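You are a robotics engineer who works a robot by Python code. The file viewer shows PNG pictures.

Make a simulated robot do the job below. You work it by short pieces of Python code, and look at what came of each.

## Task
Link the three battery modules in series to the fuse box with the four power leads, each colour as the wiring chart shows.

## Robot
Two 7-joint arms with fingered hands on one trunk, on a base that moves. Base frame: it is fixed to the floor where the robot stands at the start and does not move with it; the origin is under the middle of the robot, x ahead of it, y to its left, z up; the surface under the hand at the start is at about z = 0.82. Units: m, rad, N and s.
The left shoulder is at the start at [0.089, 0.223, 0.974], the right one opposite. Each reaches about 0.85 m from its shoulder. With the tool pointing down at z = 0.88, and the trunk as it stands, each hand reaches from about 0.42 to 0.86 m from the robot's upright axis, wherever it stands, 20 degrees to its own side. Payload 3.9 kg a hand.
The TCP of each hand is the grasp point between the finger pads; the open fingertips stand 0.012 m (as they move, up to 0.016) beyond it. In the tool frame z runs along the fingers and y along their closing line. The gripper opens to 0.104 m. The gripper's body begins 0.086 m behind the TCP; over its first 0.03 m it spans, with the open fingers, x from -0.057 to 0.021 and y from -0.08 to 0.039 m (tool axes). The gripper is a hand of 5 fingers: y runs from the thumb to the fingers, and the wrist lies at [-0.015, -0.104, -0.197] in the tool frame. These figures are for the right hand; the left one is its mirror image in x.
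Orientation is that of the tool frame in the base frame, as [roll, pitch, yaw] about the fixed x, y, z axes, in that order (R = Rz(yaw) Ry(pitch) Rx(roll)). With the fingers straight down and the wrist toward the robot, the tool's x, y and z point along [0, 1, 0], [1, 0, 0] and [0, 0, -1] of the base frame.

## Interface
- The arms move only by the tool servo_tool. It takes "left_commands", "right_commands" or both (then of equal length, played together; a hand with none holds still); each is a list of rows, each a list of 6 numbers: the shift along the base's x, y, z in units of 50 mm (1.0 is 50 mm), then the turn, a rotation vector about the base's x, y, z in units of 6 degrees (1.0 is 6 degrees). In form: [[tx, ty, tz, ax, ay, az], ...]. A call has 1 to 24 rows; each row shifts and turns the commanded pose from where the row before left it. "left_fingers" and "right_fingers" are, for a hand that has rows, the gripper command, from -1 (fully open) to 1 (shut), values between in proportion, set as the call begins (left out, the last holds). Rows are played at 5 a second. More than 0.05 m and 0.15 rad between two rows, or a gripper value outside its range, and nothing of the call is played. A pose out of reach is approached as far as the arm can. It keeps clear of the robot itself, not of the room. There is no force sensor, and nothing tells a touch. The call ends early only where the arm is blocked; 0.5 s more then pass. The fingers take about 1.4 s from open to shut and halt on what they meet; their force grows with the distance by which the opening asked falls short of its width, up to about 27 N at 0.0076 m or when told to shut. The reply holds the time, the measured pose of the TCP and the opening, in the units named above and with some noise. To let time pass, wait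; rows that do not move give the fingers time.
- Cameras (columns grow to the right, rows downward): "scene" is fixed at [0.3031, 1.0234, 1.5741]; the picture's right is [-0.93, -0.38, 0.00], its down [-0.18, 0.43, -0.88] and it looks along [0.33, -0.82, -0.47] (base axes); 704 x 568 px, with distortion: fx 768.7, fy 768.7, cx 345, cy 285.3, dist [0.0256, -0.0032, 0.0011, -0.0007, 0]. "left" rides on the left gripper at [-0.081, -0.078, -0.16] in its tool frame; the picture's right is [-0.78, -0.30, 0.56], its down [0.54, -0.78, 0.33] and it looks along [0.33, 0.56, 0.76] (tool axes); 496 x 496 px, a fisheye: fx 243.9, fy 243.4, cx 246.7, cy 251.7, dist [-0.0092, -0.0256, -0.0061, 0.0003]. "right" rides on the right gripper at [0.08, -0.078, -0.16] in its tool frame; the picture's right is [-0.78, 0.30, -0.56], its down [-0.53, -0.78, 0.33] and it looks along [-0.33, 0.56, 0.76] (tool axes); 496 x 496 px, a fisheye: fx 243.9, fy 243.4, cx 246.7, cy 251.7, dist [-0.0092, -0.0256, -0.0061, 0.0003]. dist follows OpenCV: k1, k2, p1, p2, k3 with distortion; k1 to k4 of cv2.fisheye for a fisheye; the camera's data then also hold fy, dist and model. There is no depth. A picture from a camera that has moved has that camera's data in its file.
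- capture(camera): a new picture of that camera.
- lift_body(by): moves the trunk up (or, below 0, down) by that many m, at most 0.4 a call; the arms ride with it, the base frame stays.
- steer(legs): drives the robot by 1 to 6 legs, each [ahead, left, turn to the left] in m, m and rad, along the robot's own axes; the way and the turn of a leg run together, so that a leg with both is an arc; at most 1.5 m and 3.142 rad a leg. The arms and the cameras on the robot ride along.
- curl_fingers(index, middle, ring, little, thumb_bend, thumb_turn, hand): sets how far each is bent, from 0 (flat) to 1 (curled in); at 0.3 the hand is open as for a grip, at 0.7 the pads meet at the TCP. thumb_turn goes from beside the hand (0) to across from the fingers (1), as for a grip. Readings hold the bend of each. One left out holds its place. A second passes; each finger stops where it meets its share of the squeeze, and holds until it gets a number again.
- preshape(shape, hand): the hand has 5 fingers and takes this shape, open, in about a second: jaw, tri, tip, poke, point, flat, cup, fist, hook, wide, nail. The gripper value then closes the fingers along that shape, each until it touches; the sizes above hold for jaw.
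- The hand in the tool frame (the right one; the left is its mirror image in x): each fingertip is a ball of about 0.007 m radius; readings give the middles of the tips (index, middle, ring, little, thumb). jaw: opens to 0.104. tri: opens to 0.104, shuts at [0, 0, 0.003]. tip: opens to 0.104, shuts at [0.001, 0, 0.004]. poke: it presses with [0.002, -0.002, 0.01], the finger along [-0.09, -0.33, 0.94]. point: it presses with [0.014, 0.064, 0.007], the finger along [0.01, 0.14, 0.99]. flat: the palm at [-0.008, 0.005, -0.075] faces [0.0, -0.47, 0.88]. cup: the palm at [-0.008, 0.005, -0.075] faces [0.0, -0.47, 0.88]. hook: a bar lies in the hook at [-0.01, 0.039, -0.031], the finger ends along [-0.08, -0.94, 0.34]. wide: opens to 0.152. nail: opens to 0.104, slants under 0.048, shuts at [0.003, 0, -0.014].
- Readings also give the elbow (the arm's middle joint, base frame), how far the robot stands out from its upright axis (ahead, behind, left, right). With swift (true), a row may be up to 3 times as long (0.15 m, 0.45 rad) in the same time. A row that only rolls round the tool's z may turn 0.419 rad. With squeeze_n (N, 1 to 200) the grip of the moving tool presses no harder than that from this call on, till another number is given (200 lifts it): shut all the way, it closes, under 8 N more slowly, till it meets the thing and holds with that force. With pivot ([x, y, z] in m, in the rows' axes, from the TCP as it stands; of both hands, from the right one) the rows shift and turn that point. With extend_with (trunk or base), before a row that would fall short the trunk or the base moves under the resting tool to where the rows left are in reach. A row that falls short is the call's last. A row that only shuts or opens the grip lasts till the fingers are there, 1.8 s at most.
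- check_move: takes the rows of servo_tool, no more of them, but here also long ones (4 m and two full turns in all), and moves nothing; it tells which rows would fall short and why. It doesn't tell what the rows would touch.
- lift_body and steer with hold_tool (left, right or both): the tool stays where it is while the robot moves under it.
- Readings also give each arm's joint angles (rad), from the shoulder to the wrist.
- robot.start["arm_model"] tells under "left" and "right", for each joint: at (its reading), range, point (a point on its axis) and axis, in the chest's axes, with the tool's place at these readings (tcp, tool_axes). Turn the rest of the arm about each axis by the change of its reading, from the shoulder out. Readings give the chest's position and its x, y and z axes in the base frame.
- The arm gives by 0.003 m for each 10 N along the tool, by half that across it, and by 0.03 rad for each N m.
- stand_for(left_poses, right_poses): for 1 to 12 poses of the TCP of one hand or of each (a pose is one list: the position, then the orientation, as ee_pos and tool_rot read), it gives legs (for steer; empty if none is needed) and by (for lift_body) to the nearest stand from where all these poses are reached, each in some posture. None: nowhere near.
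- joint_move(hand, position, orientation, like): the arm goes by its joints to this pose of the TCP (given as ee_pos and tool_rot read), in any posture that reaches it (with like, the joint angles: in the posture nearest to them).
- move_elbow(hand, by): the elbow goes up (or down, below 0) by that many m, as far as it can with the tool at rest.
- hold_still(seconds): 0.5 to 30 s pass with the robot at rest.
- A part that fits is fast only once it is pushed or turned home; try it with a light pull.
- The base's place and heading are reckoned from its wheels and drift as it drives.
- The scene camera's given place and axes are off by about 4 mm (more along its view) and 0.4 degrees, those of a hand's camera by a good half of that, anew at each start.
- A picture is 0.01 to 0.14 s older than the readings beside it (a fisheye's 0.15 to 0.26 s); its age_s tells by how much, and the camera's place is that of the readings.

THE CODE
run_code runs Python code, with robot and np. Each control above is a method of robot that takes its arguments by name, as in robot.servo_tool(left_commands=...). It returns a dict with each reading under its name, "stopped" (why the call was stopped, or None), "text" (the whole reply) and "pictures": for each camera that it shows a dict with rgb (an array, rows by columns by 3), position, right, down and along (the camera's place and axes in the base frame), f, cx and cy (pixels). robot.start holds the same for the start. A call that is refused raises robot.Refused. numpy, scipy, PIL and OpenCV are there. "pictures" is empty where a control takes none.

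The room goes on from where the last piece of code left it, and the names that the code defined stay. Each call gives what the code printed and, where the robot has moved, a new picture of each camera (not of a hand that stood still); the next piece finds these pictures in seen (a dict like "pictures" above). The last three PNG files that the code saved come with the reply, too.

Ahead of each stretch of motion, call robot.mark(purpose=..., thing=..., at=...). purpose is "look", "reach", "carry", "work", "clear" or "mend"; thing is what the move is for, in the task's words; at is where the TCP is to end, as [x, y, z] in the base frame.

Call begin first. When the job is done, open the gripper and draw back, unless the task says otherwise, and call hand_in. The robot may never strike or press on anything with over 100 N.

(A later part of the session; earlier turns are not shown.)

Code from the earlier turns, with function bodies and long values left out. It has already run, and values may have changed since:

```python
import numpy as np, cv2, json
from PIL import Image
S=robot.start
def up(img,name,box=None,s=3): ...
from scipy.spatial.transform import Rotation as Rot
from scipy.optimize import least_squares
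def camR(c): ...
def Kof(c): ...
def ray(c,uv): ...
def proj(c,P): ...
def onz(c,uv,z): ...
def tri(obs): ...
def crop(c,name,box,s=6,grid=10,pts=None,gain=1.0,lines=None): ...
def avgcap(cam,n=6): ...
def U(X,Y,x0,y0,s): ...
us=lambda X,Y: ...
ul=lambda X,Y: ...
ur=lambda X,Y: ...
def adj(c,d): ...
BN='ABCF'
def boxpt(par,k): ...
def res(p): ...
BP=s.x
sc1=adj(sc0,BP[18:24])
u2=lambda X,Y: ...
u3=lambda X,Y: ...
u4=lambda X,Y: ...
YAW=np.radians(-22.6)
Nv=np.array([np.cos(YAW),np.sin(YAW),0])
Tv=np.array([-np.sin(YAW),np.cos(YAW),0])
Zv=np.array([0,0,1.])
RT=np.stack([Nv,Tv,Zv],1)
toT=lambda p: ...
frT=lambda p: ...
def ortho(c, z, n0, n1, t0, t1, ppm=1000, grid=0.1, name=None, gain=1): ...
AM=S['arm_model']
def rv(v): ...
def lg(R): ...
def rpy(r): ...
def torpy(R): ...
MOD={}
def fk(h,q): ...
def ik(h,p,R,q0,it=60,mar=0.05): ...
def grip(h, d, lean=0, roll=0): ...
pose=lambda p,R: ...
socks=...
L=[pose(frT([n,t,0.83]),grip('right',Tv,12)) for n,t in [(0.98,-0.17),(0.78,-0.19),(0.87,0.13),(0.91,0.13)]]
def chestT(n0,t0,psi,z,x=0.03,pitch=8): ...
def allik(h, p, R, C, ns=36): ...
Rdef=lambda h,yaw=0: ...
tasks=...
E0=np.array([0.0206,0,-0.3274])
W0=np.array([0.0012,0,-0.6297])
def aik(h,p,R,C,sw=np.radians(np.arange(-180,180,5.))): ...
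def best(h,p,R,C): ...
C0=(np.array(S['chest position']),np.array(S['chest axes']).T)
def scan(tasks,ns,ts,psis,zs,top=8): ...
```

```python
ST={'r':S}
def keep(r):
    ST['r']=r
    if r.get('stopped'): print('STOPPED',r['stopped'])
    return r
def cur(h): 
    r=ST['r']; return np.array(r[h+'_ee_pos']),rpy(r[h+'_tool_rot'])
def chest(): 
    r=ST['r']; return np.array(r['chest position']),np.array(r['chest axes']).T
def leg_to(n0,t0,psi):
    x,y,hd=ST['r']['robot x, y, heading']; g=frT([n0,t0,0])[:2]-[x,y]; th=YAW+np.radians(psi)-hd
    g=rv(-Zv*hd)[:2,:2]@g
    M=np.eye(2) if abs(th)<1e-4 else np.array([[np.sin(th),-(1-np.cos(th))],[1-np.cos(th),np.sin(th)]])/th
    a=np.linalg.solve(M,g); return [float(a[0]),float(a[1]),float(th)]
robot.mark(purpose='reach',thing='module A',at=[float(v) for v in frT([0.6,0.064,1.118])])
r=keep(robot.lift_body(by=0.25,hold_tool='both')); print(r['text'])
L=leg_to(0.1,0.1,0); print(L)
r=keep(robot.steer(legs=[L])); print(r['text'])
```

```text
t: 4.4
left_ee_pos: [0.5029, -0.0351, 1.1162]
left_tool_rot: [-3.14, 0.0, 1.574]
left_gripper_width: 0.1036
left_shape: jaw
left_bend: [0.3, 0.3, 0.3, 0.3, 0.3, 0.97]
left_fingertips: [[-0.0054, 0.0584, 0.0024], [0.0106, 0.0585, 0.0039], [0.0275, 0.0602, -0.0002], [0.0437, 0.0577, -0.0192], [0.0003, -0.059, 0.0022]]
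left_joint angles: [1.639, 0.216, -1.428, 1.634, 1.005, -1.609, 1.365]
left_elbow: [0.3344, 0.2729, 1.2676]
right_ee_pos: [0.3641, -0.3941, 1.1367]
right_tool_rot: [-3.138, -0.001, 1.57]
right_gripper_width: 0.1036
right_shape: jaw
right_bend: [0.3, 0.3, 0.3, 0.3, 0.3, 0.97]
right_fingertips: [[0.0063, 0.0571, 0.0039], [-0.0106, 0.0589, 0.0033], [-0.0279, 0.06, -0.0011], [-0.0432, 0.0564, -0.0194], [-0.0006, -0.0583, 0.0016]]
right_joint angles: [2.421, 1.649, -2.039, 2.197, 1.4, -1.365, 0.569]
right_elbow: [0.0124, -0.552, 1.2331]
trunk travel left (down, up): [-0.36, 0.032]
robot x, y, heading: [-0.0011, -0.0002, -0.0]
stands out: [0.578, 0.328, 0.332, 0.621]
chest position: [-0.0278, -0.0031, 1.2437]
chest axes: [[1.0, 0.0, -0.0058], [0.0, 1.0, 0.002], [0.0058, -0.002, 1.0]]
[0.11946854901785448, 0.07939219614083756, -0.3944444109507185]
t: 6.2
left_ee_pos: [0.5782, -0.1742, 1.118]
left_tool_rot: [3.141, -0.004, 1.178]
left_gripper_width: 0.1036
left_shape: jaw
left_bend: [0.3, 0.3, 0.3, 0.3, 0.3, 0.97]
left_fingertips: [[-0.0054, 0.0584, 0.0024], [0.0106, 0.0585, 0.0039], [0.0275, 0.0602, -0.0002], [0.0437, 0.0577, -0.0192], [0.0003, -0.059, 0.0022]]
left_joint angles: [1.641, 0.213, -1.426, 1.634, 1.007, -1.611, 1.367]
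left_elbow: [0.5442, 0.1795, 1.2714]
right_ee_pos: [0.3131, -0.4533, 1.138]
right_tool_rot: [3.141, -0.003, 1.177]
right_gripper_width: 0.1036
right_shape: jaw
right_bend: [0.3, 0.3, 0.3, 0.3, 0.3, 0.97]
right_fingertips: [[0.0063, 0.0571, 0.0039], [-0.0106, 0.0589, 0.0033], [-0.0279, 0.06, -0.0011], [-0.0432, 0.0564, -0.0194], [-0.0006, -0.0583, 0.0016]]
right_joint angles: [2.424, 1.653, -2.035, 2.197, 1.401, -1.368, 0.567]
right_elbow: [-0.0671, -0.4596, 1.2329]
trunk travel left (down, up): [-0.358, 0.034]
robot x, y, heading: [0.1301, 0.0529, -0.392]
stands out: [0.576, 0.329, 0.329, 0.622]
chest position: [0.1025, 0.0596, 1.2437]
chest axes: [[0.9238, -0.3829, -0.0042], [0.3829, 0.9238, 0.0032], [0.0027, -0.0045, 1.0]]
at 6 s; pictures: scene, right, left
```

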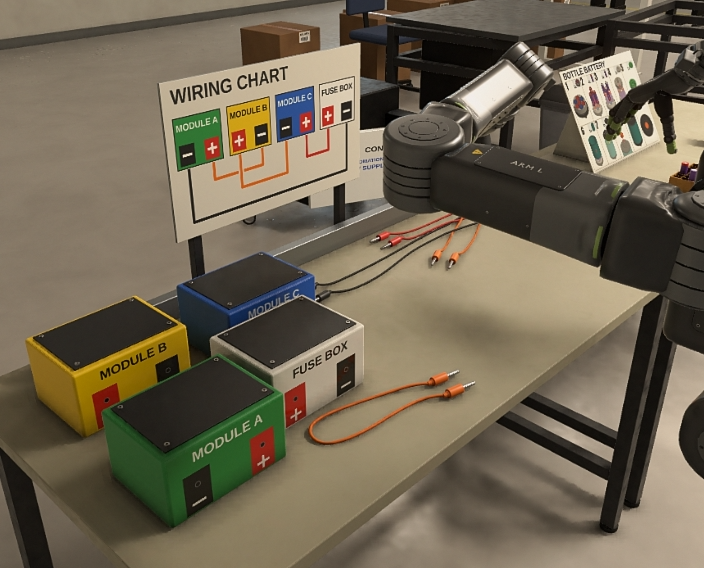

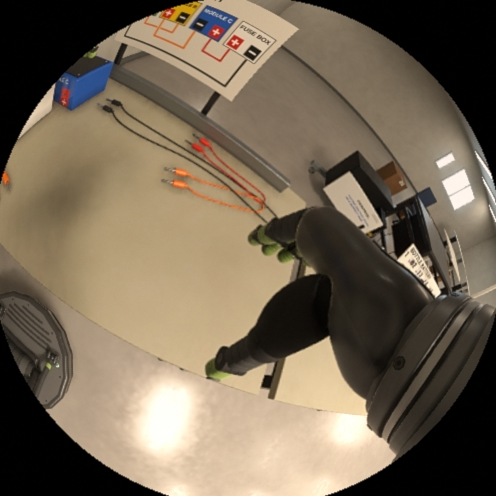

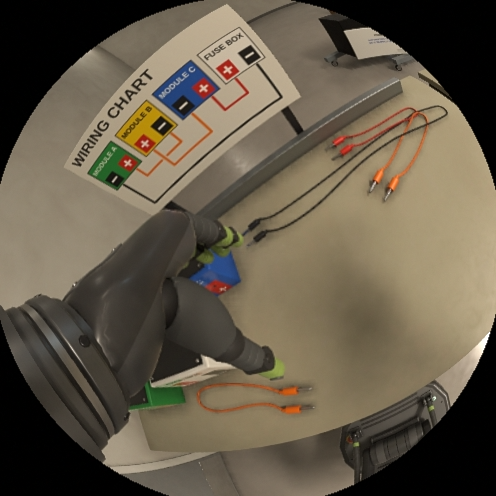

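```python
CAL={'scene':BP[18:24].copy(),'left':BP[24:30].copy(),'right':BP[30:36].copy()}
LOG=[]
def cap(cam,n=4,tag=None):
    c=avgcap(cam,n); c['cam']=cam; c['st']=ST['r']; c['tag']=tag; LOG.append(c); return c
def cc(c): return adj(c,CAL[c['cam']])
sc=cap('scene'); l=cap('left'); rr=cap('right')
def planeview(c,o,ax,ay,xr,yr,ppm=4000,grid=0.02,name=None,gain=1.6):
    W=int((xr[1]-xr[0])*ppm);H=int((yr[1]-yr[0])*ppm); jj,ii=np.meshgrid(np.arange(W),np.arange(H))
    P=o+(xr[0]+jj.reshape(-1,1)/ppm)*ax+(yr[0]+ii.reshape(-1,1)/ppm)*ay
    uv=proj(c,P).reshape(H,W,2).astype(np.float32)
    im=cv2.remap(c['rgb'].astype(np.float32),uv[...,0],uv[...,1],cv2.INTER_CUBIC)
    im=np.ascontiguousarray((255*(np.clip(im,0,255)/255)**(1/gain)).astype(np.uint8))
    if grid:
        xs=np.arange(np.ceil(xr[0]/grid),np.floor(xr[1]/grid)+1)*grid; ys=np.arange(np.ceil(yr[0]/grid),np.floor(yr[1]/grid)+1)*grid
        for y in ys:
            cv2.putText(im,'%g'%round(y*1000),(2,int((y-yr[0])*ppm)+4),0,0.45,(0,255,255),1)
            for x in xs: cv2.drawMarker(im,(int(round((x-xr[0])*ppm)),int(round((y-yr[0])*ppm))),(0,255,255),cv2.MARKER_CROSS,5,1)
        for x in xs: cv2.putText(im,'%g'%round(x*1000),(int((x-xr[0])*ppm)-12,14),0,0.45,(0,255,255),1)
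    if name: Image.fromarray(im).save(name)
    return im
p,R=cur('right')
planeview(cc(sc),p,-R[:,1],R[:,2],(-0.11,0.14),(-0.2,0.04),name='a.png')
crop(l,'b.png',(320,95,460,210),9,10)
crop(rr,'c.png',(155,120,290,235),9,10)
print(toT(cur('left')[0]),toT(cur('right')[0]))
```

```text
[0.6007 0.0614 1.118 ] [ 0.4633 -0.2982  1.138 ]
at 6 s; pictures: a.png, b.png, c.png
```

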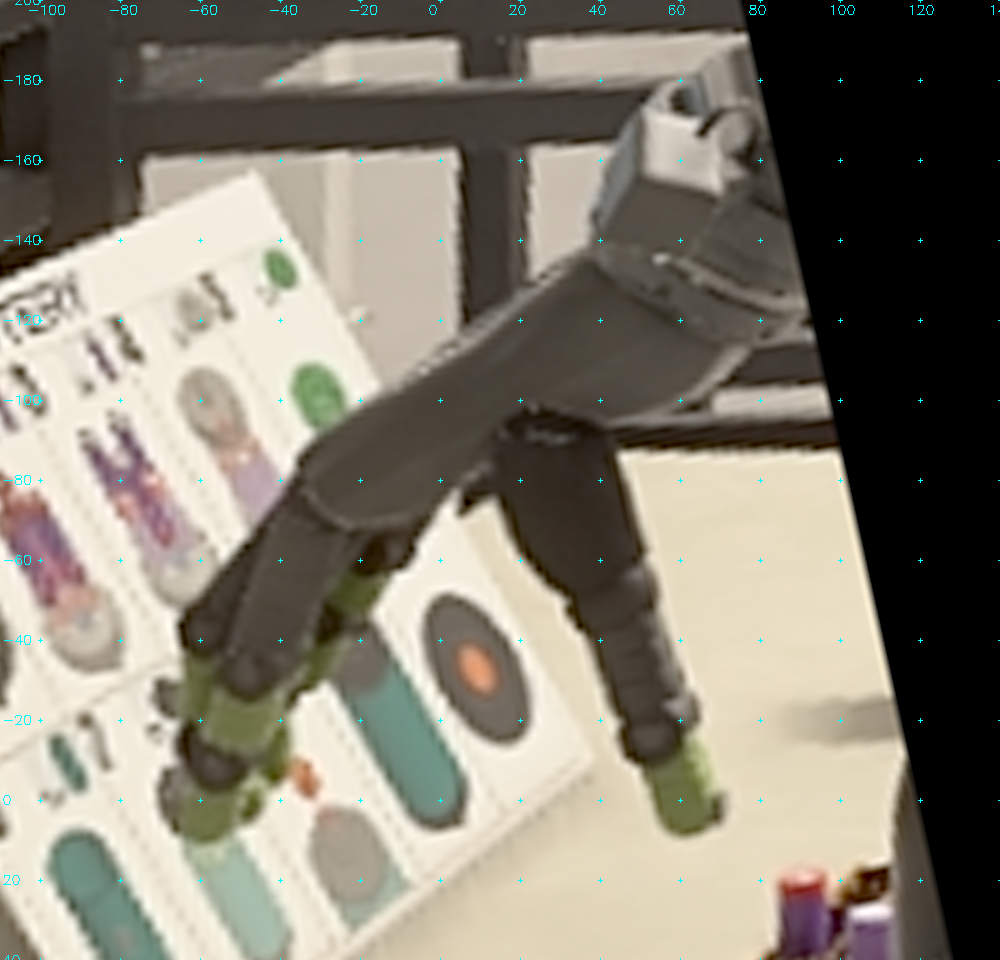

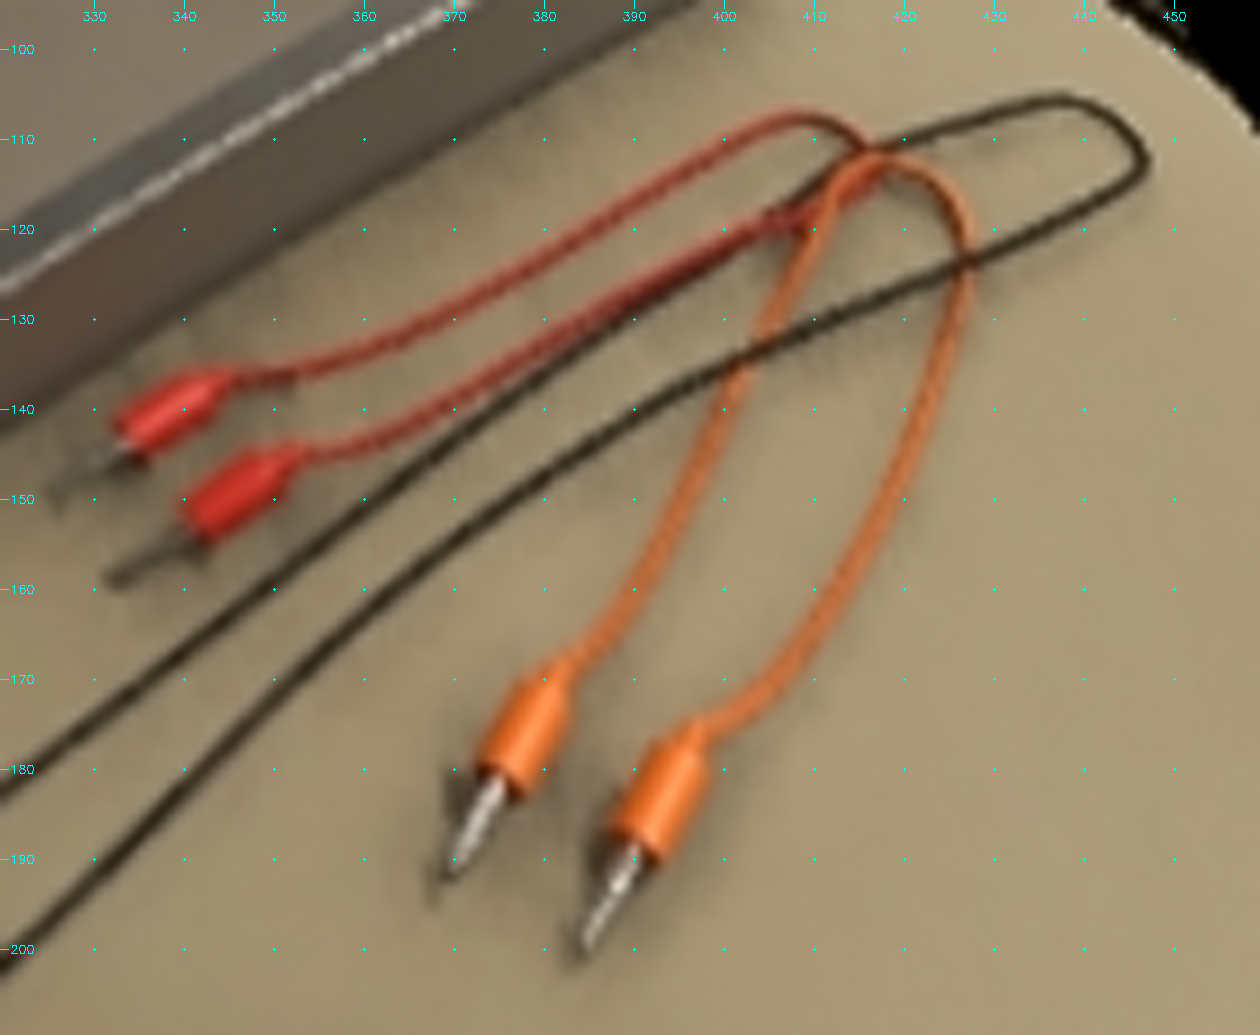

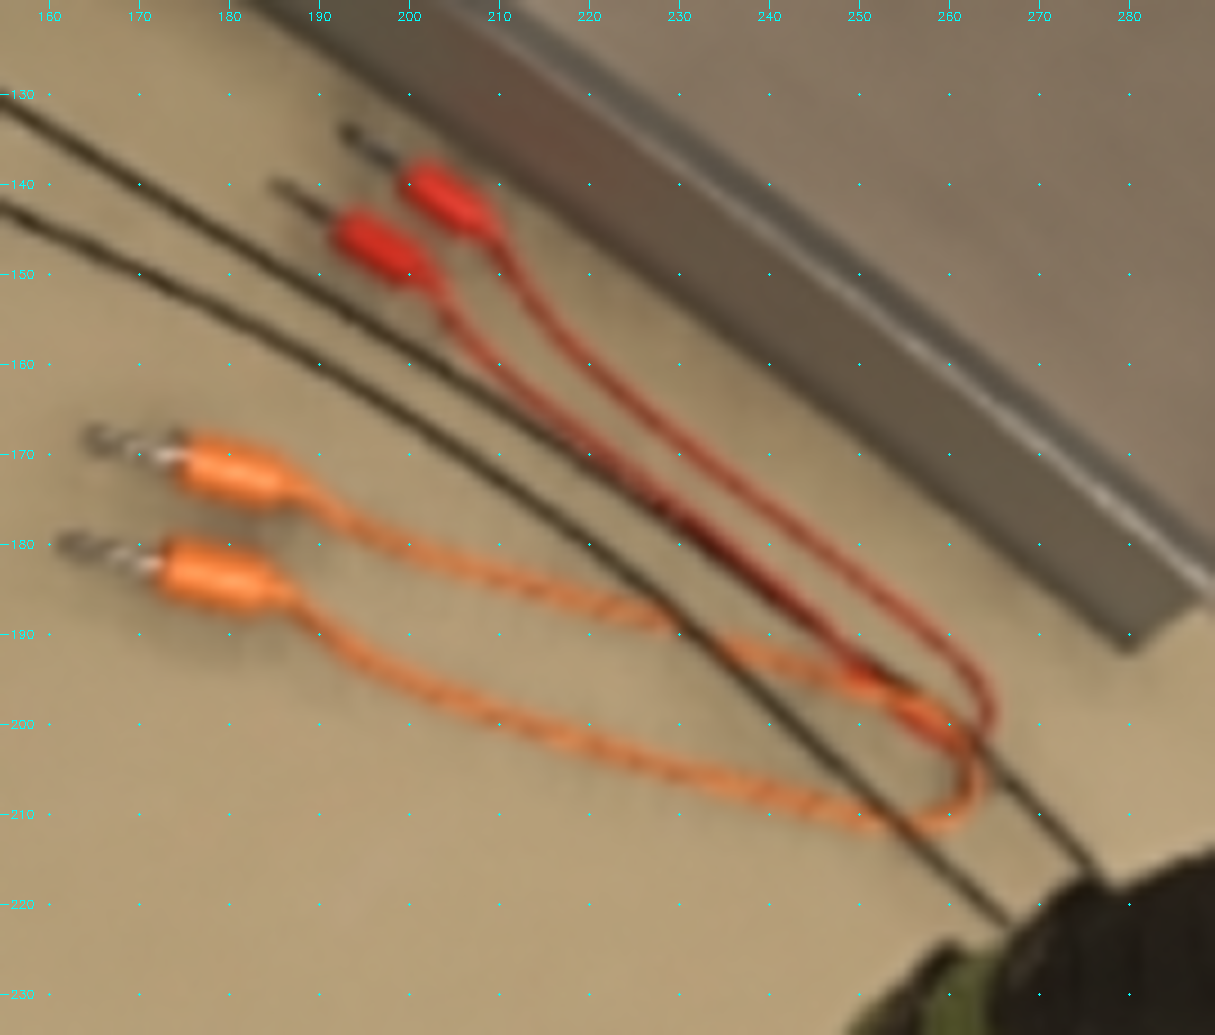

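```python
def chestT(n0,t0,psi,z=1.244,x=-0.028,pitch=0):
    Rb=RT@rv(Zv*np.radians(psi)); return frT([n0,t0,0])+Rb@np.array([x,0,z]),Rb@rv(np.array([0,np.radians(pitch),0]))
Rpull=rv(Tv*np.radians(28))@Rdef('left')
tasks=[('pullA','left',(0.68,0.586,0.93),Rpull),('pullAup','left',(0.68,0.586,1.0),Rpull),('o1','left',(0.517,0.195,0.83),grip('left',frT([-.17,-1,0]),12)),('o2','left',(0.478,0.205,0.83),grip('left',frT([-.17,-1,0]),12)),
('A+','left',(0.47,0.539,0.871),grip('left',Nv,12)),('B-','left',(0.795,0.527,0.871),grip('left',Nv,12)),('B-up','left',(0.75,0.527,0.98),grip('left',Nv,12)),('pullF','left',(0.62,0.37,0.93),Rpull),('pullF0','left',(0.72,0.37,1.0),Rpull)]
scan(tasks,[0.14,0.16,0.18,0.2,0.22,0.24],[0.05,0.1,0.15,0.2],[-10,0,10],[1.244],12)
```

```text
['pullA', 'pullAup', 'o1', 'o2', 'A+', 'B-', 'B-up', 'pullF', 'pullF0']
[0.33 0.14 0.1  0.   1.24] [0.66 0.69 0.45 0.33 0.38 0.36 0.58 0.77 0.7 ]
[ 0.33  0.18  0.1  10.    1.24] [0.66 0.69 0.44 0.33 0.38 0.38 0.6  0.76 0.71]
[0.28 0.16 0.1  0.   1.24] [0.81 0.7  0.39 0.28 0.32 0.65 0.56 0.76 0.7 ]
[ 0.28  0.2   0.1  10.    1.24] [0.81 0.7  0.39 0.28 0.32 0.66 0.58 0.75 0.7 ]
[0.27 0.16 0.05 0.   1.24] [0.56 0.64 0.37 0.27 0.4  0.52 0.61 0.77 0.7 ]
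[ 0.27  0.2   0.05 10.    1.24] [0.57 0.65 0.37 0.27 0.4  0.53 0.61 0.76 0.71]
[ 0.25  0.18  0.15 10.    1.24] [0.81 0.71 0.49 0.37 0.25 0.5  0.54 0.75 0.72]
[0.25 0.14 0.15 0.   1.24] [0.81 0.71 0.49 0.37 0.25 0.48 0.54 0.76 0.7 ]
[ 0.24  0.2   0.15 10.    1.24] [0.82 0.71 0.43 0.32 0.24 0.68 0.52 0.75 0.71]
[0.24 0.16 0.15 0.   1.24] [0.82 0.71 0.44 0.32 0.24 0.7  0.52 0.75 0.7 ]
[  0.23   0.14   0.1  -10.     1.24] [0.81 0.7  0.34 0.23 0.28 0.74 0.52 0.76 0.71]
[0.23 0.18 0.1  0.   1.24] [0.82 0.71 0.34 0.23 0.27 0.73 0.54 0.75 0.71]
at 6 s; pictures: none, as the robot has not moved
```

```python
from scipy.spatial.transform import Slerp
def plan(p0,R0,wps,v=0.035,w=0.11,blend=0.03,ease=True,nmin=1):
    # wps: list of (p,R) in reading frame; rounded polyline, eased
    P=[np.array(p0,float)]+[np.array(a,float) for a,b in wps]; Rs=[R0]+[b for a,b in wps]
    seg=[max(np.linalg.norm(P[i+1]-P[i])/v,np.linalg.norm(lg(Rs[i+1]@Rs[i].T))/w,1e-3) for i in range(len(wps))]
    T=np.r_[0,np.cumsum(seg)]; M=600; tt=np.linspace(0,T[-1],M)
    X=np.stack([np.interp(tt,T,np.array(P)[:,k]) for k in range(3)],1)
    Q=Slerp(T,Rot.from_matrix(Rs))(np.clip(tt,0,T[-1])).as_quat()
    for i in range(1,M):
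        if Q[i]@Q[i-1]<0: Q[i]=-Q[i]
    k=int(min(blend/v,T[-1]/3)/T[-1]*M) if len(wps)>1 else 0
    if k>1:
        def sm(A):
            Ap=np.r_[2*A[0]-A[k:0:-1],A,2*A[-1]-A[-2:-k-2:-1]]; ker=np.ones(2*k+1)/(2*k+1)
            return np.stack([np.convolve(Ap[:,j],ker,'valid') for j in range(A.shape[1])],1)
        X=sm(X);Q=sm(Q)
    n=max(nmin,int(np.ceil(T[-1]))+(2 if ease and T[-1]>1.5 else 0))
    sp=np.ones(n)
    if ease and n>=4: sp[0]=sp[-1]=0.35; sp[1]=sp[-2]=0.75
    s=np.cumsum(sp)/sp.sum()*(M-1); out=[]
    for a in s:
        x=np.array([np.interp(a,np.arange(M),X[:,j]) for j in range(3)]); q=np.array([np.interp(a,np.arange(M),Q[:,j]) for j in range(4)])
        out.append((x,Rot.from_quat(q).as_matrix()))
    out[-1]=(P[-1],Rs[-1]); return out
def torows(p0,R0,L):
    rows=[]
    for p,R in L:
        rows.append([float(a) for a in np.r_[(p-p0)/0.05,lg(R@R0.T)/np.radians(6)]]); p0,R0=p,R
    return rows
CMD={}
def base(h):
    p,R=cur(h)
    if h in CMD and np.linalg.norm(CMD[h][0]-p)<0.004 and np.linalg.norm(lg(CMD[h][1]@R.T))<0.03: return CMD[h]
    return p,R
def show(h):
    r=ST['r']; p,R=cur(h); s=f"t={r['t']} {h} T={toT(p)} w={r[h+'_gripper_width']} q={r[h+'_joint angles']} elb={toT(r[h+'_elbow'])}"
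    if h in CMD: s+=f" err_mm={np.round(toT(p-CMD[h][0])*1000,1)} err_deg={np.round(np.degrees(toT(lg(R@CMD[h][1].T))),2)}"
    print(s)
def go(left=None,right=None,lf=None,rf=None,dry=False,check=True,extra={},frommeas=False,**kw):
    rows={}; ends={}
    for h,wp in (('left',left),('right',right)):
        if wp is None: continue
        p0,R0=cur(h) if frommeas else base(h); rows[h]=torows(p0,R0,plan(p0,R0,wp,**kw)); ends[h]=wp[-1]
    n=max(len(v) for v in rows.values())
    for h in rows:
        if len(rows[h])<n:
            p0,R0=cur(h) if frommeas else base(h); k2=dict(kw); k2['nmin']=n; rows[h]=torows(p0,R0,plan(p0,R0,left if h=='left' else right,**k2))
    chunks=[(i,min(i+24,n)) for i in range(0,n,24)] if n<=24 else [(0,n//2),(n//2,n)]
    if check or dry:
        g=int(np.ceil(n/24)); a={}
        for h,v in rows.items():
            vv=[]
            for i in range(0,n,g):
                blk=np.array(v[i:i+g]); R=np.eye(3)
                for b in blk: R=rv(b[3:]*np.radians(6))@R
                vv.append([float(x) for x in np.r_[blk[:,:3].sum(0),lg(R)/np.radians(6)]])
            a[h+'_commands']=vv
        c=robot.check_move(**a); 
        if dry: print(n,'rows;',c['text']); return c
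        if 'short' in c['text'] and 'no row' not in c['text'].lower(): print('NOT MOVED',n,c['text']); return None
    for i,j in chunks:
        a={h+'_commands':v[i:j] for h,v in rows.items()}
        if lf is not None: a['left_fingers']=float(lf)
        if rf is not None: a['right_fingers']=float(rf)
        r=keep(robot.servo_tool(**a,**extra))
        if r['stopped']: break
    for h in rows:
        CMD[h]=(np.array(ends[h][0],float),ends[h][1]); show(h)
    return r
def mark(purpose,thing,p): robot.mark(purpose=purpose,thing=thing,at=[float(v) for v in p])
mark('reach','module A',frT([0.68,0.586,0.99]))
r=keep(robot.steer(legs=[leg_to(0.16,0.1,0)])); CMD.clear(); print(r['robot x, y, heading'],r['stands out'])
go(left=[(frT([0.68,0.586,1.0]),Rpull)],dry=True)
```

```text
[0.1882, 0.0305, -0.393] [0.578, 0.328, 0.331, 0.621]
18 rows; every row is in reach
left fingertips at the last pose, as now bent (base frame): [[0.897, 0.257, 0.972], [0.904, 0.273, 0.971], [0.913, 0.287, 0.974], [0.924, 0.299, 0.992], [0.804, 0.302, 1.027]]
at 8 s; pictures: scene, right, left
```

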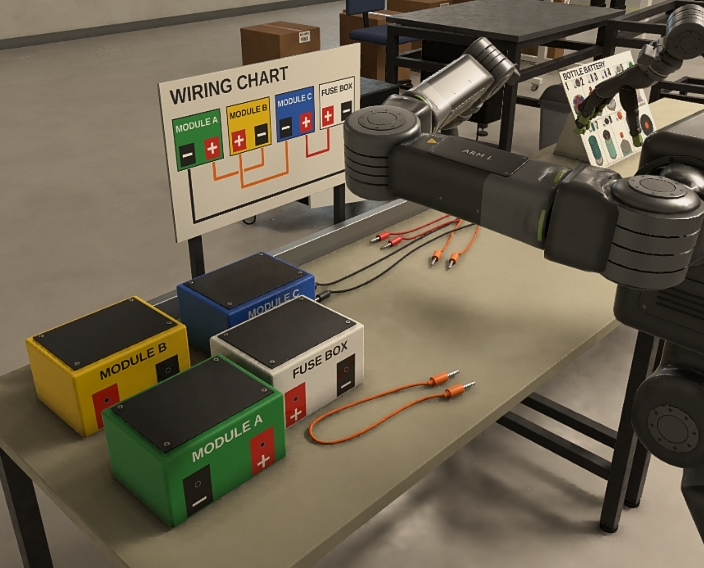

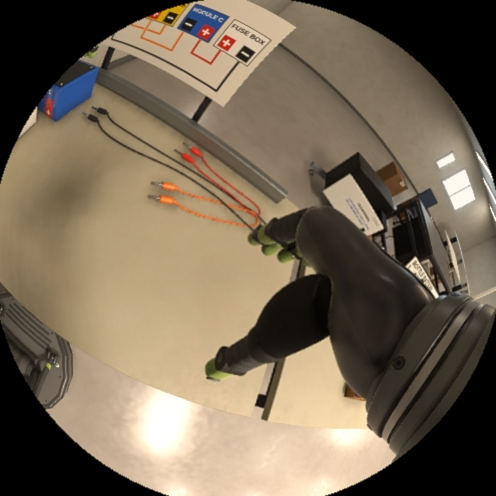

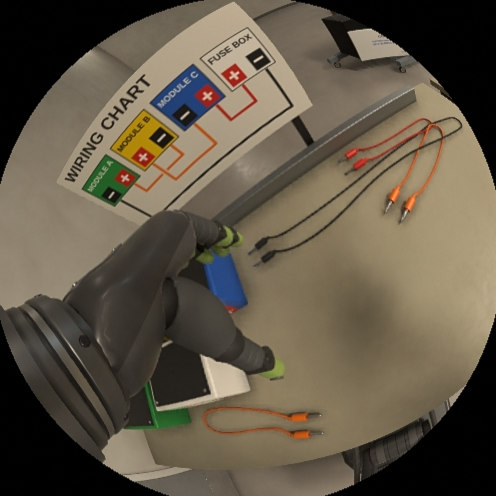

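```python
l=cap('left',3); rr=cap('right',3)
mark('reach','module A',frT([0.68,0.586,1.0]))
go(left=[(frT([0.68,0.586,1.0]),Rpull)])
l=cap('left'); sc=cap('scene')
allp=[b+'_'+k for b in BN for k in ('BL','BR','FL','FR','L','R')]
crop(l,'a.png',(0,0,496,496),3,0,pts=proj(cc(l),[boxpt(BP,k) for k in allp]),gain=1.3)
p,R=cur('left'); tips=p+np.array(ST['r']['left_fingertips'])@R.T
crop(sc,'b.png',(20,120,380,460),4,0,pts=proj(cc(sc),tips),gain=1.3)
```

```text
t=12.5 left T=[0.6797 0.5897 1.0016] w=0.1038 q=[1.435, 0.955, -1.367, 0.942, 1.454, -1.435, -0.019] elb=[0.3775 0.5789 1.2173] err_mm=[-0.3  3.7  1.6] err_deg=[ 0.06 -0.23  0.09]
at 12 s; pictures: scene, left, a.png, b.png
```

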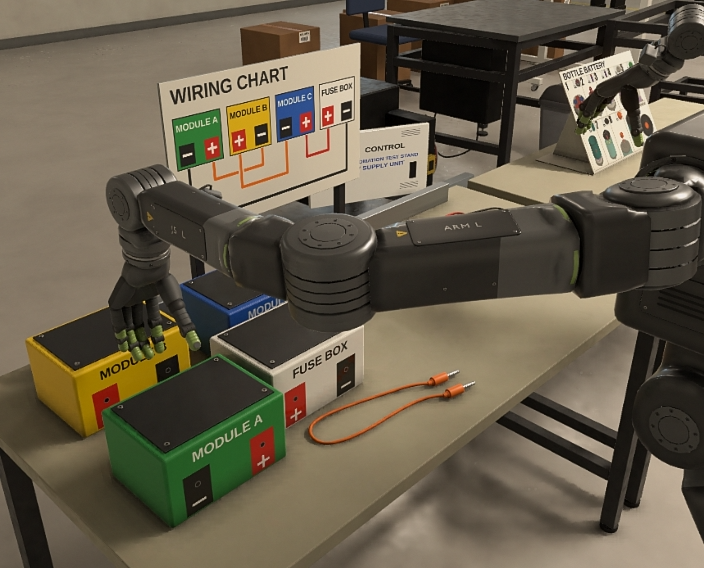

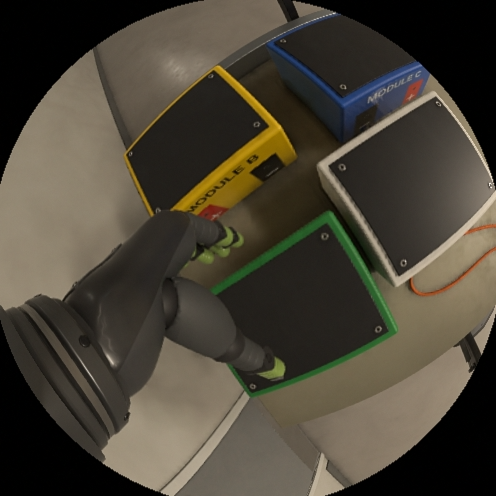

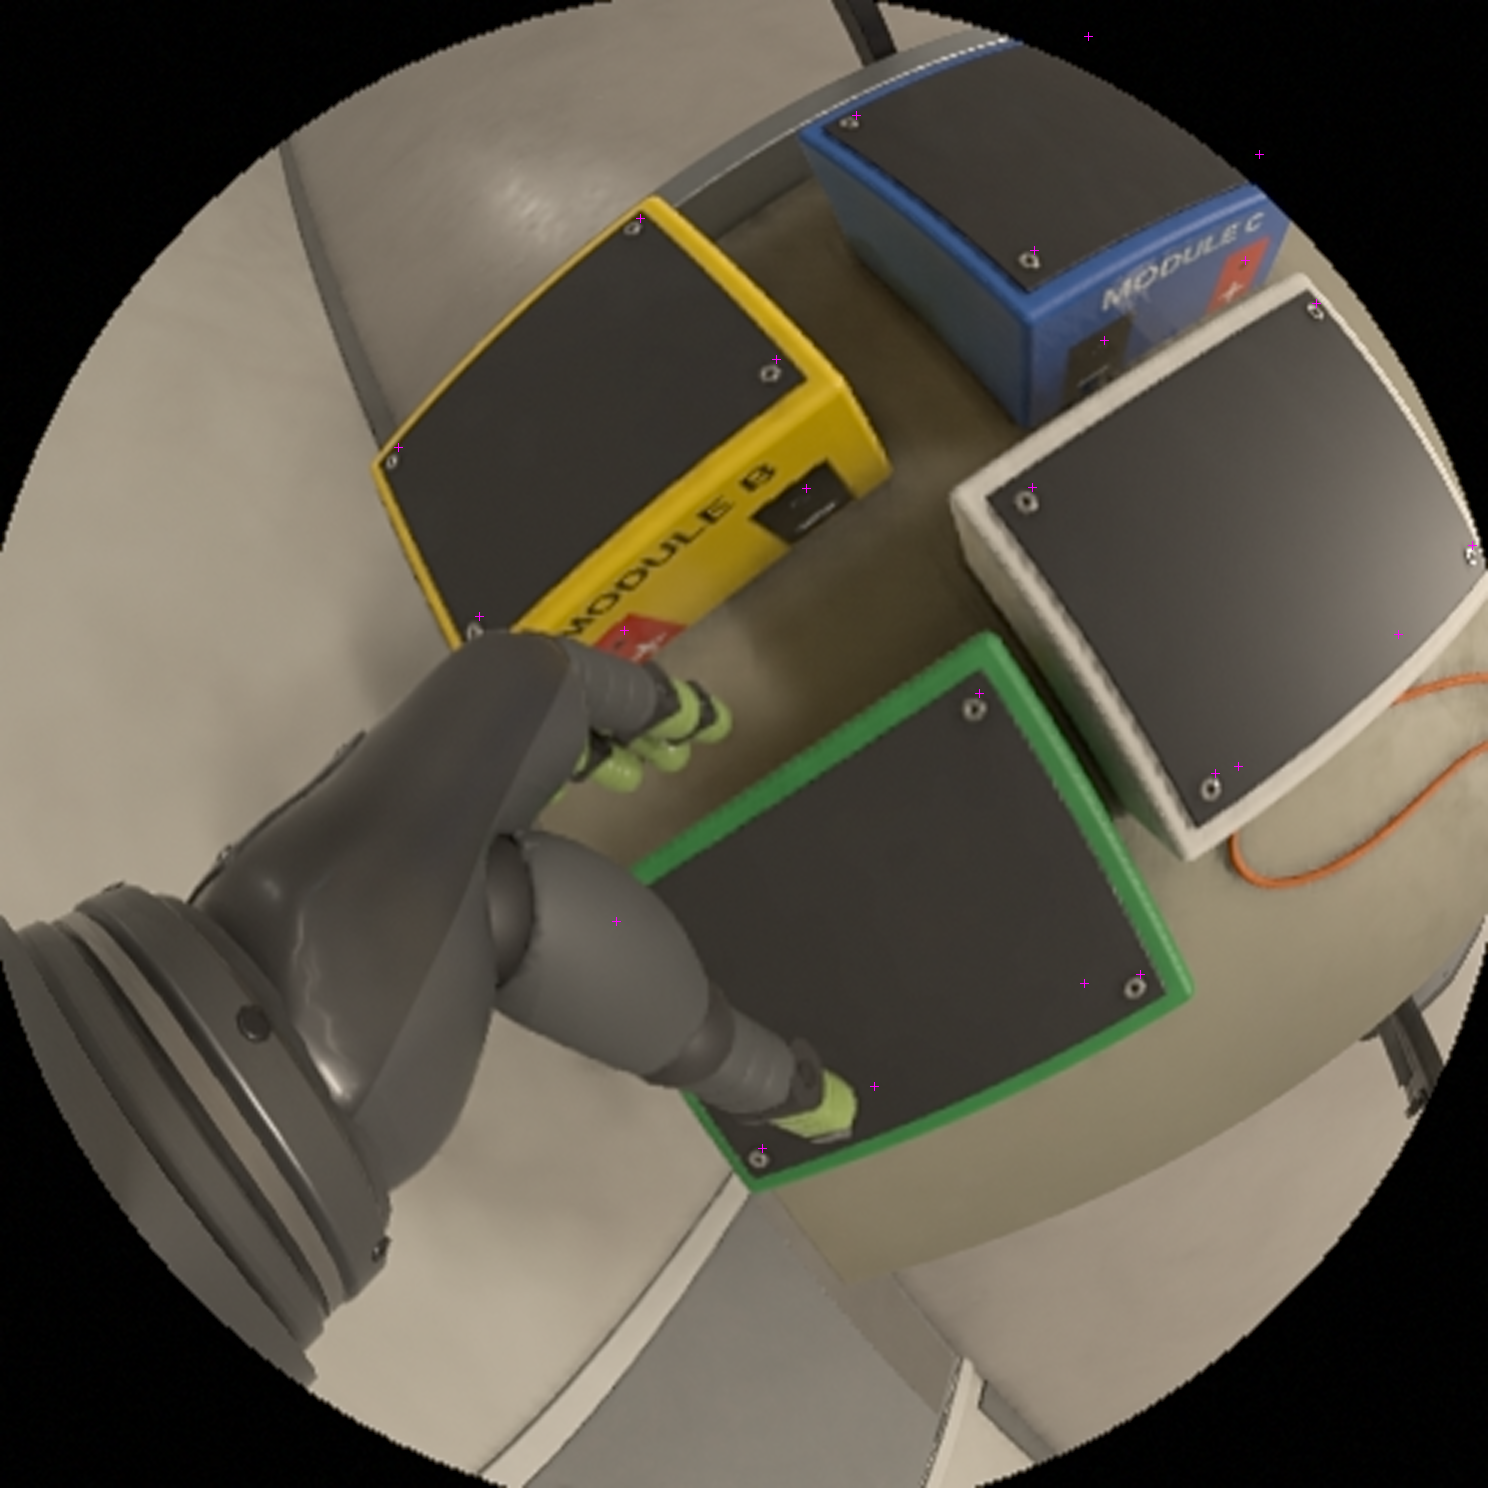

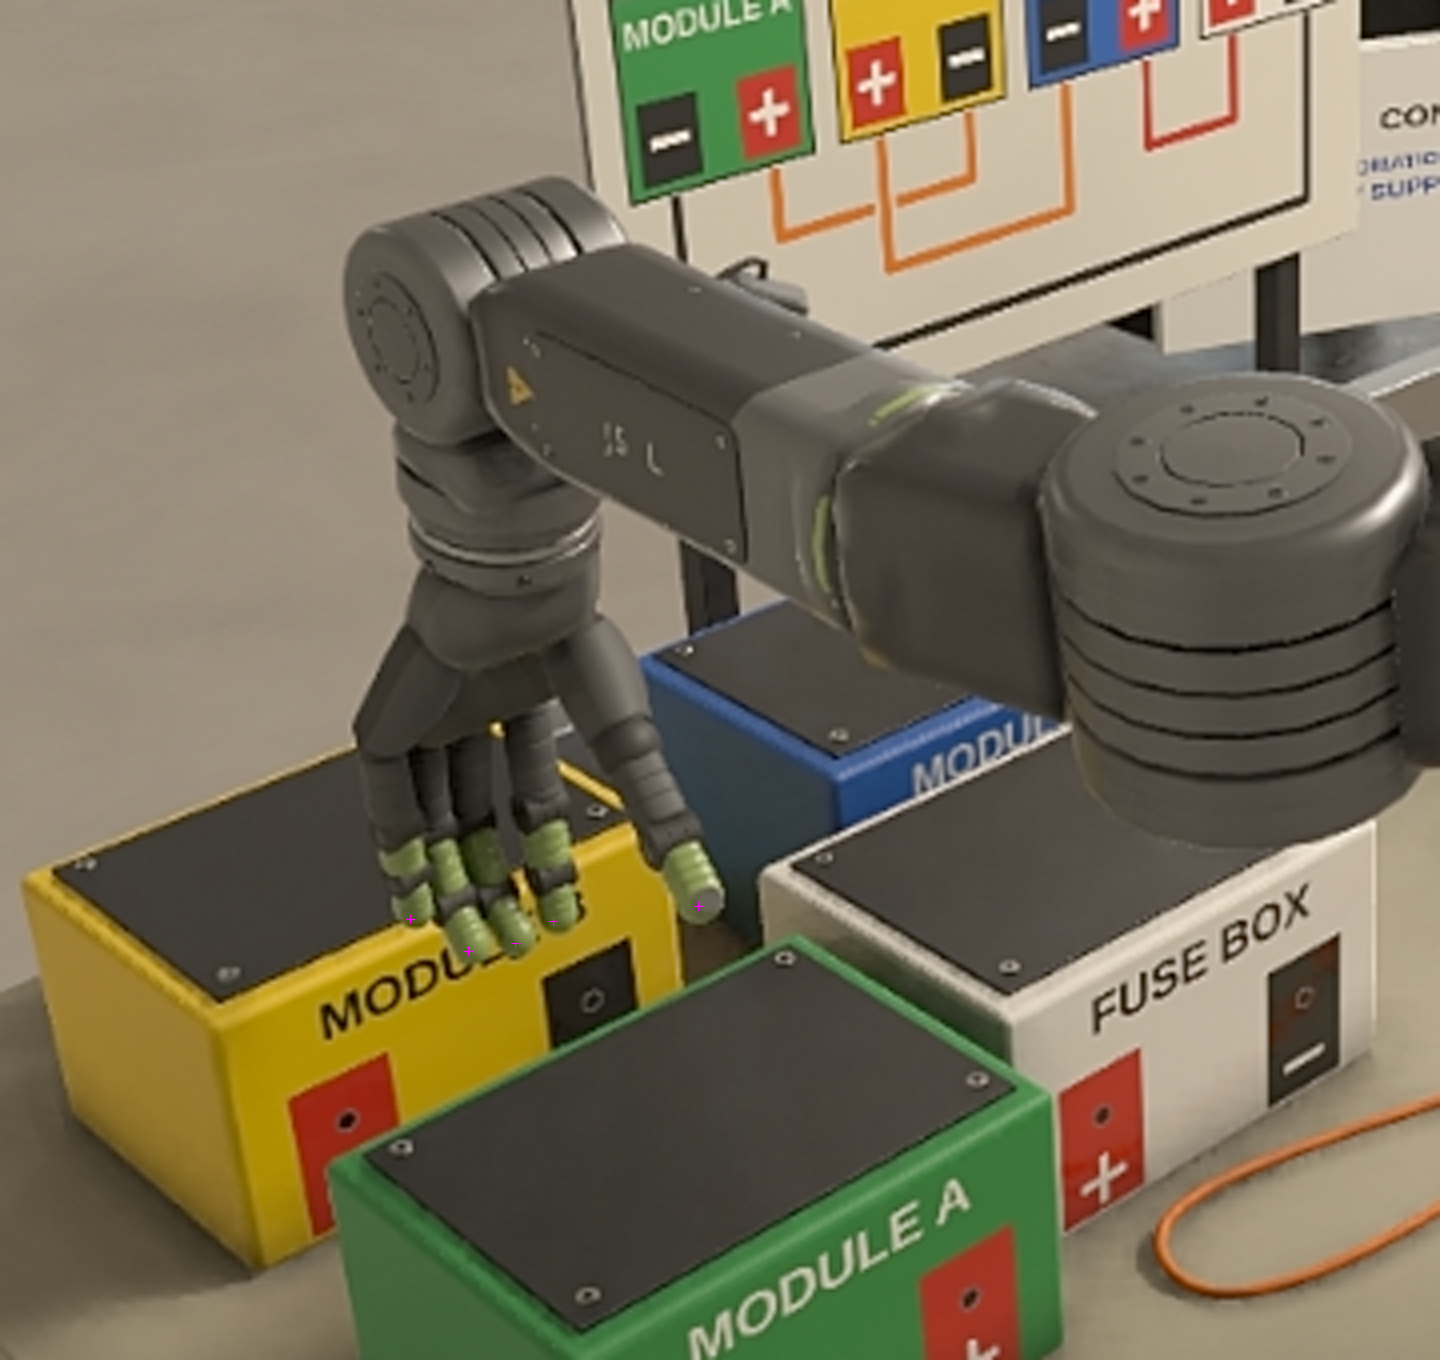

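```python
from scipy import ndimage as ndi
BOX={b:BP[3*i:3*i+3].copy() for i,b in enumerate(BN)}; BOX0={b:v.copy() for b,v in BOX.items()}
DIM=dict(sx=0.055,sy=0.08,zt=0.9413,hd=0.075,so=0.055,zs=0.8714)
def bR(bp): return rv(Zv*bp[2])
def bw(bp,loc): return np.array([bp[0],bp[1],0])+np.array(loc,float)@bR(bp).T
def bloc(f):
    d=DIM; return np.array({'BR':(d['sx'],-d['sy'],d['zt']),'FR':(-d['sx'],-d['sy'],d['zt']),'BL':(d['sx'],d['sy'],d['zt']),'FL':(-d['sx'],d['sy'],d['zt']),'L':(-d['hd'],d['so'],d['zs']),'R':(-d['hd'],-d['so'],d['zs'])}[f])
def bpt(k,B=None): b,f=k.split('_'); return bw((B or BOX)[b],bloc(f))
def inview(c,P,mar=6):
    uv=proj(c,P); q=(np.array(P)-c['position'])@camR(c); H,W=c['rgb'].shape[:2]
    ok=(q[...,2]>0)&(uv[...,0]>mar)&(uv[...,0]<W-mar)&(uv[...,1]>mar)&(uv[...,1]<H-mar)
    if c['model']=='fisheye': ok&=np.hypot(uv[...,0]-c['cx'],uv[...,1]-c['cy'])<252-mar
    return ok
def findscrew(c,P,rad=0.009):
    if not inview(c,P): return None
    ppm=4000; h=rad+0.007
    im=planeview(c,P,Nv,Tv,(-h,h),(-h,h),ppm,0,gain=1).astype(np.float32).min(2)
    g=np.arange(-26,27)/ppm; rr_=np.hypot(*np.meshgrid(g,g)); px=np.linalg.norm(P-c['position'])/c['f']
    tpl=ndi.gaussian_filter(((rr_<0.0038)&(rr_>0.0016)).astype(np.float32),0.6*px*ppm)
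    m=cv2.matchTemplate(np.sqrt(np.maximum(im,0)),tpl,cv2.TM_CCOEFF_NORMED); i,j=np.unravel_index(np.argmax(m),m.shape)
    if m[i,j]<0.62 or i in(0,m.shape[0]-1) or j in(0,m.shape[1]-1): return None
    X=P+(-h+(j+26)/ppm)*Nv+(-h+(i+26)/ppm)*Tv
    return proj(c,X),m[i,j]
def screws(c,boxes=BN,rad=0.009):
    o={}
    for b in boxes:
        for f in ('BL','BR','FL','FR'):
            a=findscrew(c,bpt(b+'_'+f),rad)
            if a is not None: o[b+'_'+f]=a[0]
    return o
def wadj(c,d):
    c=dict(c); R2=rv(d[3:6])@camR(c); c['position']=c['position']+d[:3]; c['right'],c['down'],c['along']=R2.T; return c
def pnp(c,o,sp=0.01,sr=0.005):
    P=np.array([bpt(k) for k in o]); uv=np.array(list(o.values()))
    f=lambda d:np.r_[((proj(wadj(c,d),P)-uv)/0.3).ravel(),d[:3]/sp,d[3:]/sr]
    s=least_squares(f,np.zeros(6),loss='soft_l1',x_scale=1e-3); return s.x,{k:np.round(v,1) for k,v in zip(o,(s.fun[:-6]*0.3).reshape(-1,2))}
o=screws(cc(l)); d,e=pnp(cc(l),o); print(toT(d[:3]),np.degrees(toT(d[3:])),e)
L1=wadj(cc(l),d); lA=l
o=screws(sc1); d,e=pnp(sc1,o); print(toT(d[:3]),np.degrees(toT(d[3:])),e)
def face(c,b,name=None,ppm=5000,xr=(-0.11,0.11),yr=(-0.13,0.005),grid=0.01,gain=1.5):
    bp=BOX[b]; R=bR(bp); return planeview(c,bw(bp,[-DIM['hd'],0,0.8214]),-R[:,1],-Zv,xr,yr,ppm,grid,name,gain)
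bp=BOX['A'];R=bR(bp)
planeview(L1,bw(bp,[0,0,0.9413]),-R[:,1],-R[:,0],(-.11,.11),(-.085,.085),5000,0.01,'a.png')
Image.fromarray(np.vstack([face(sc1,'A'),face(sc1,'F')])).save('b.png')
Image.fromarray(np.vstack([face(L1,'B'),face(L1,'C')])).save('c.png')
```

```text
[ 0.0036 -0.0041 -0.0006] [-0.0867  0.0298 -0.3176] {'A_BR': array([ 0., -0.]), 'A_FL': array([0.2, 0.1]), 'A_FR': array([0. , 0.2]), 'B_BL': array([ 0. , -0.3]), 'B_BR': array([-0. , -0.2]), 'B_FL': array([ 0.1, -0.1]), 'B_FR': array([ 0., -0.]), 'C_BL': array([-0.1,  0.1]), 'C_FL': array([-0. ,  0.1]), 'F_BL': array([-0. ,  0.1]), 'F_BR': array([-0. , -0.2]), 'F_FL': array([-0.3, -0. ])}
[-0.0026  0.0002  0.    ] [ 0.0387 -0.0986  0.0181] {'A_BL': array([-0.1,  0.1]), 'A_BR': array([ 0.1, -0.1]), 'A_FL': array([-0.1, -0. ]), 'A_FR': array([0.2, 0.1]), 'B_BL': array([-0.1,  0. ]), 'B_BR': array([ 0.1, -0.5]), 'B_FL': array([ 0.2, -0. ]), 'B_FR': array([0.1, 0.1]), 'C_BL': array([-0.2,  0.1]), 'C_BR': array([-0.2,  0. ]), 'C_FL': array([0.1, 0.2]), 'C_FR': array([0.1, 0.3]), 'F_BL': array([-0.3, -0.2]), 'F_BR': array([ 0. , -0.5]), 'F_FL': array([-0.2,  0.2]), 'F_FR': array([ 0.1, -0.1])}
at 12 s; pictures: a.png, b.png, c.png
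```

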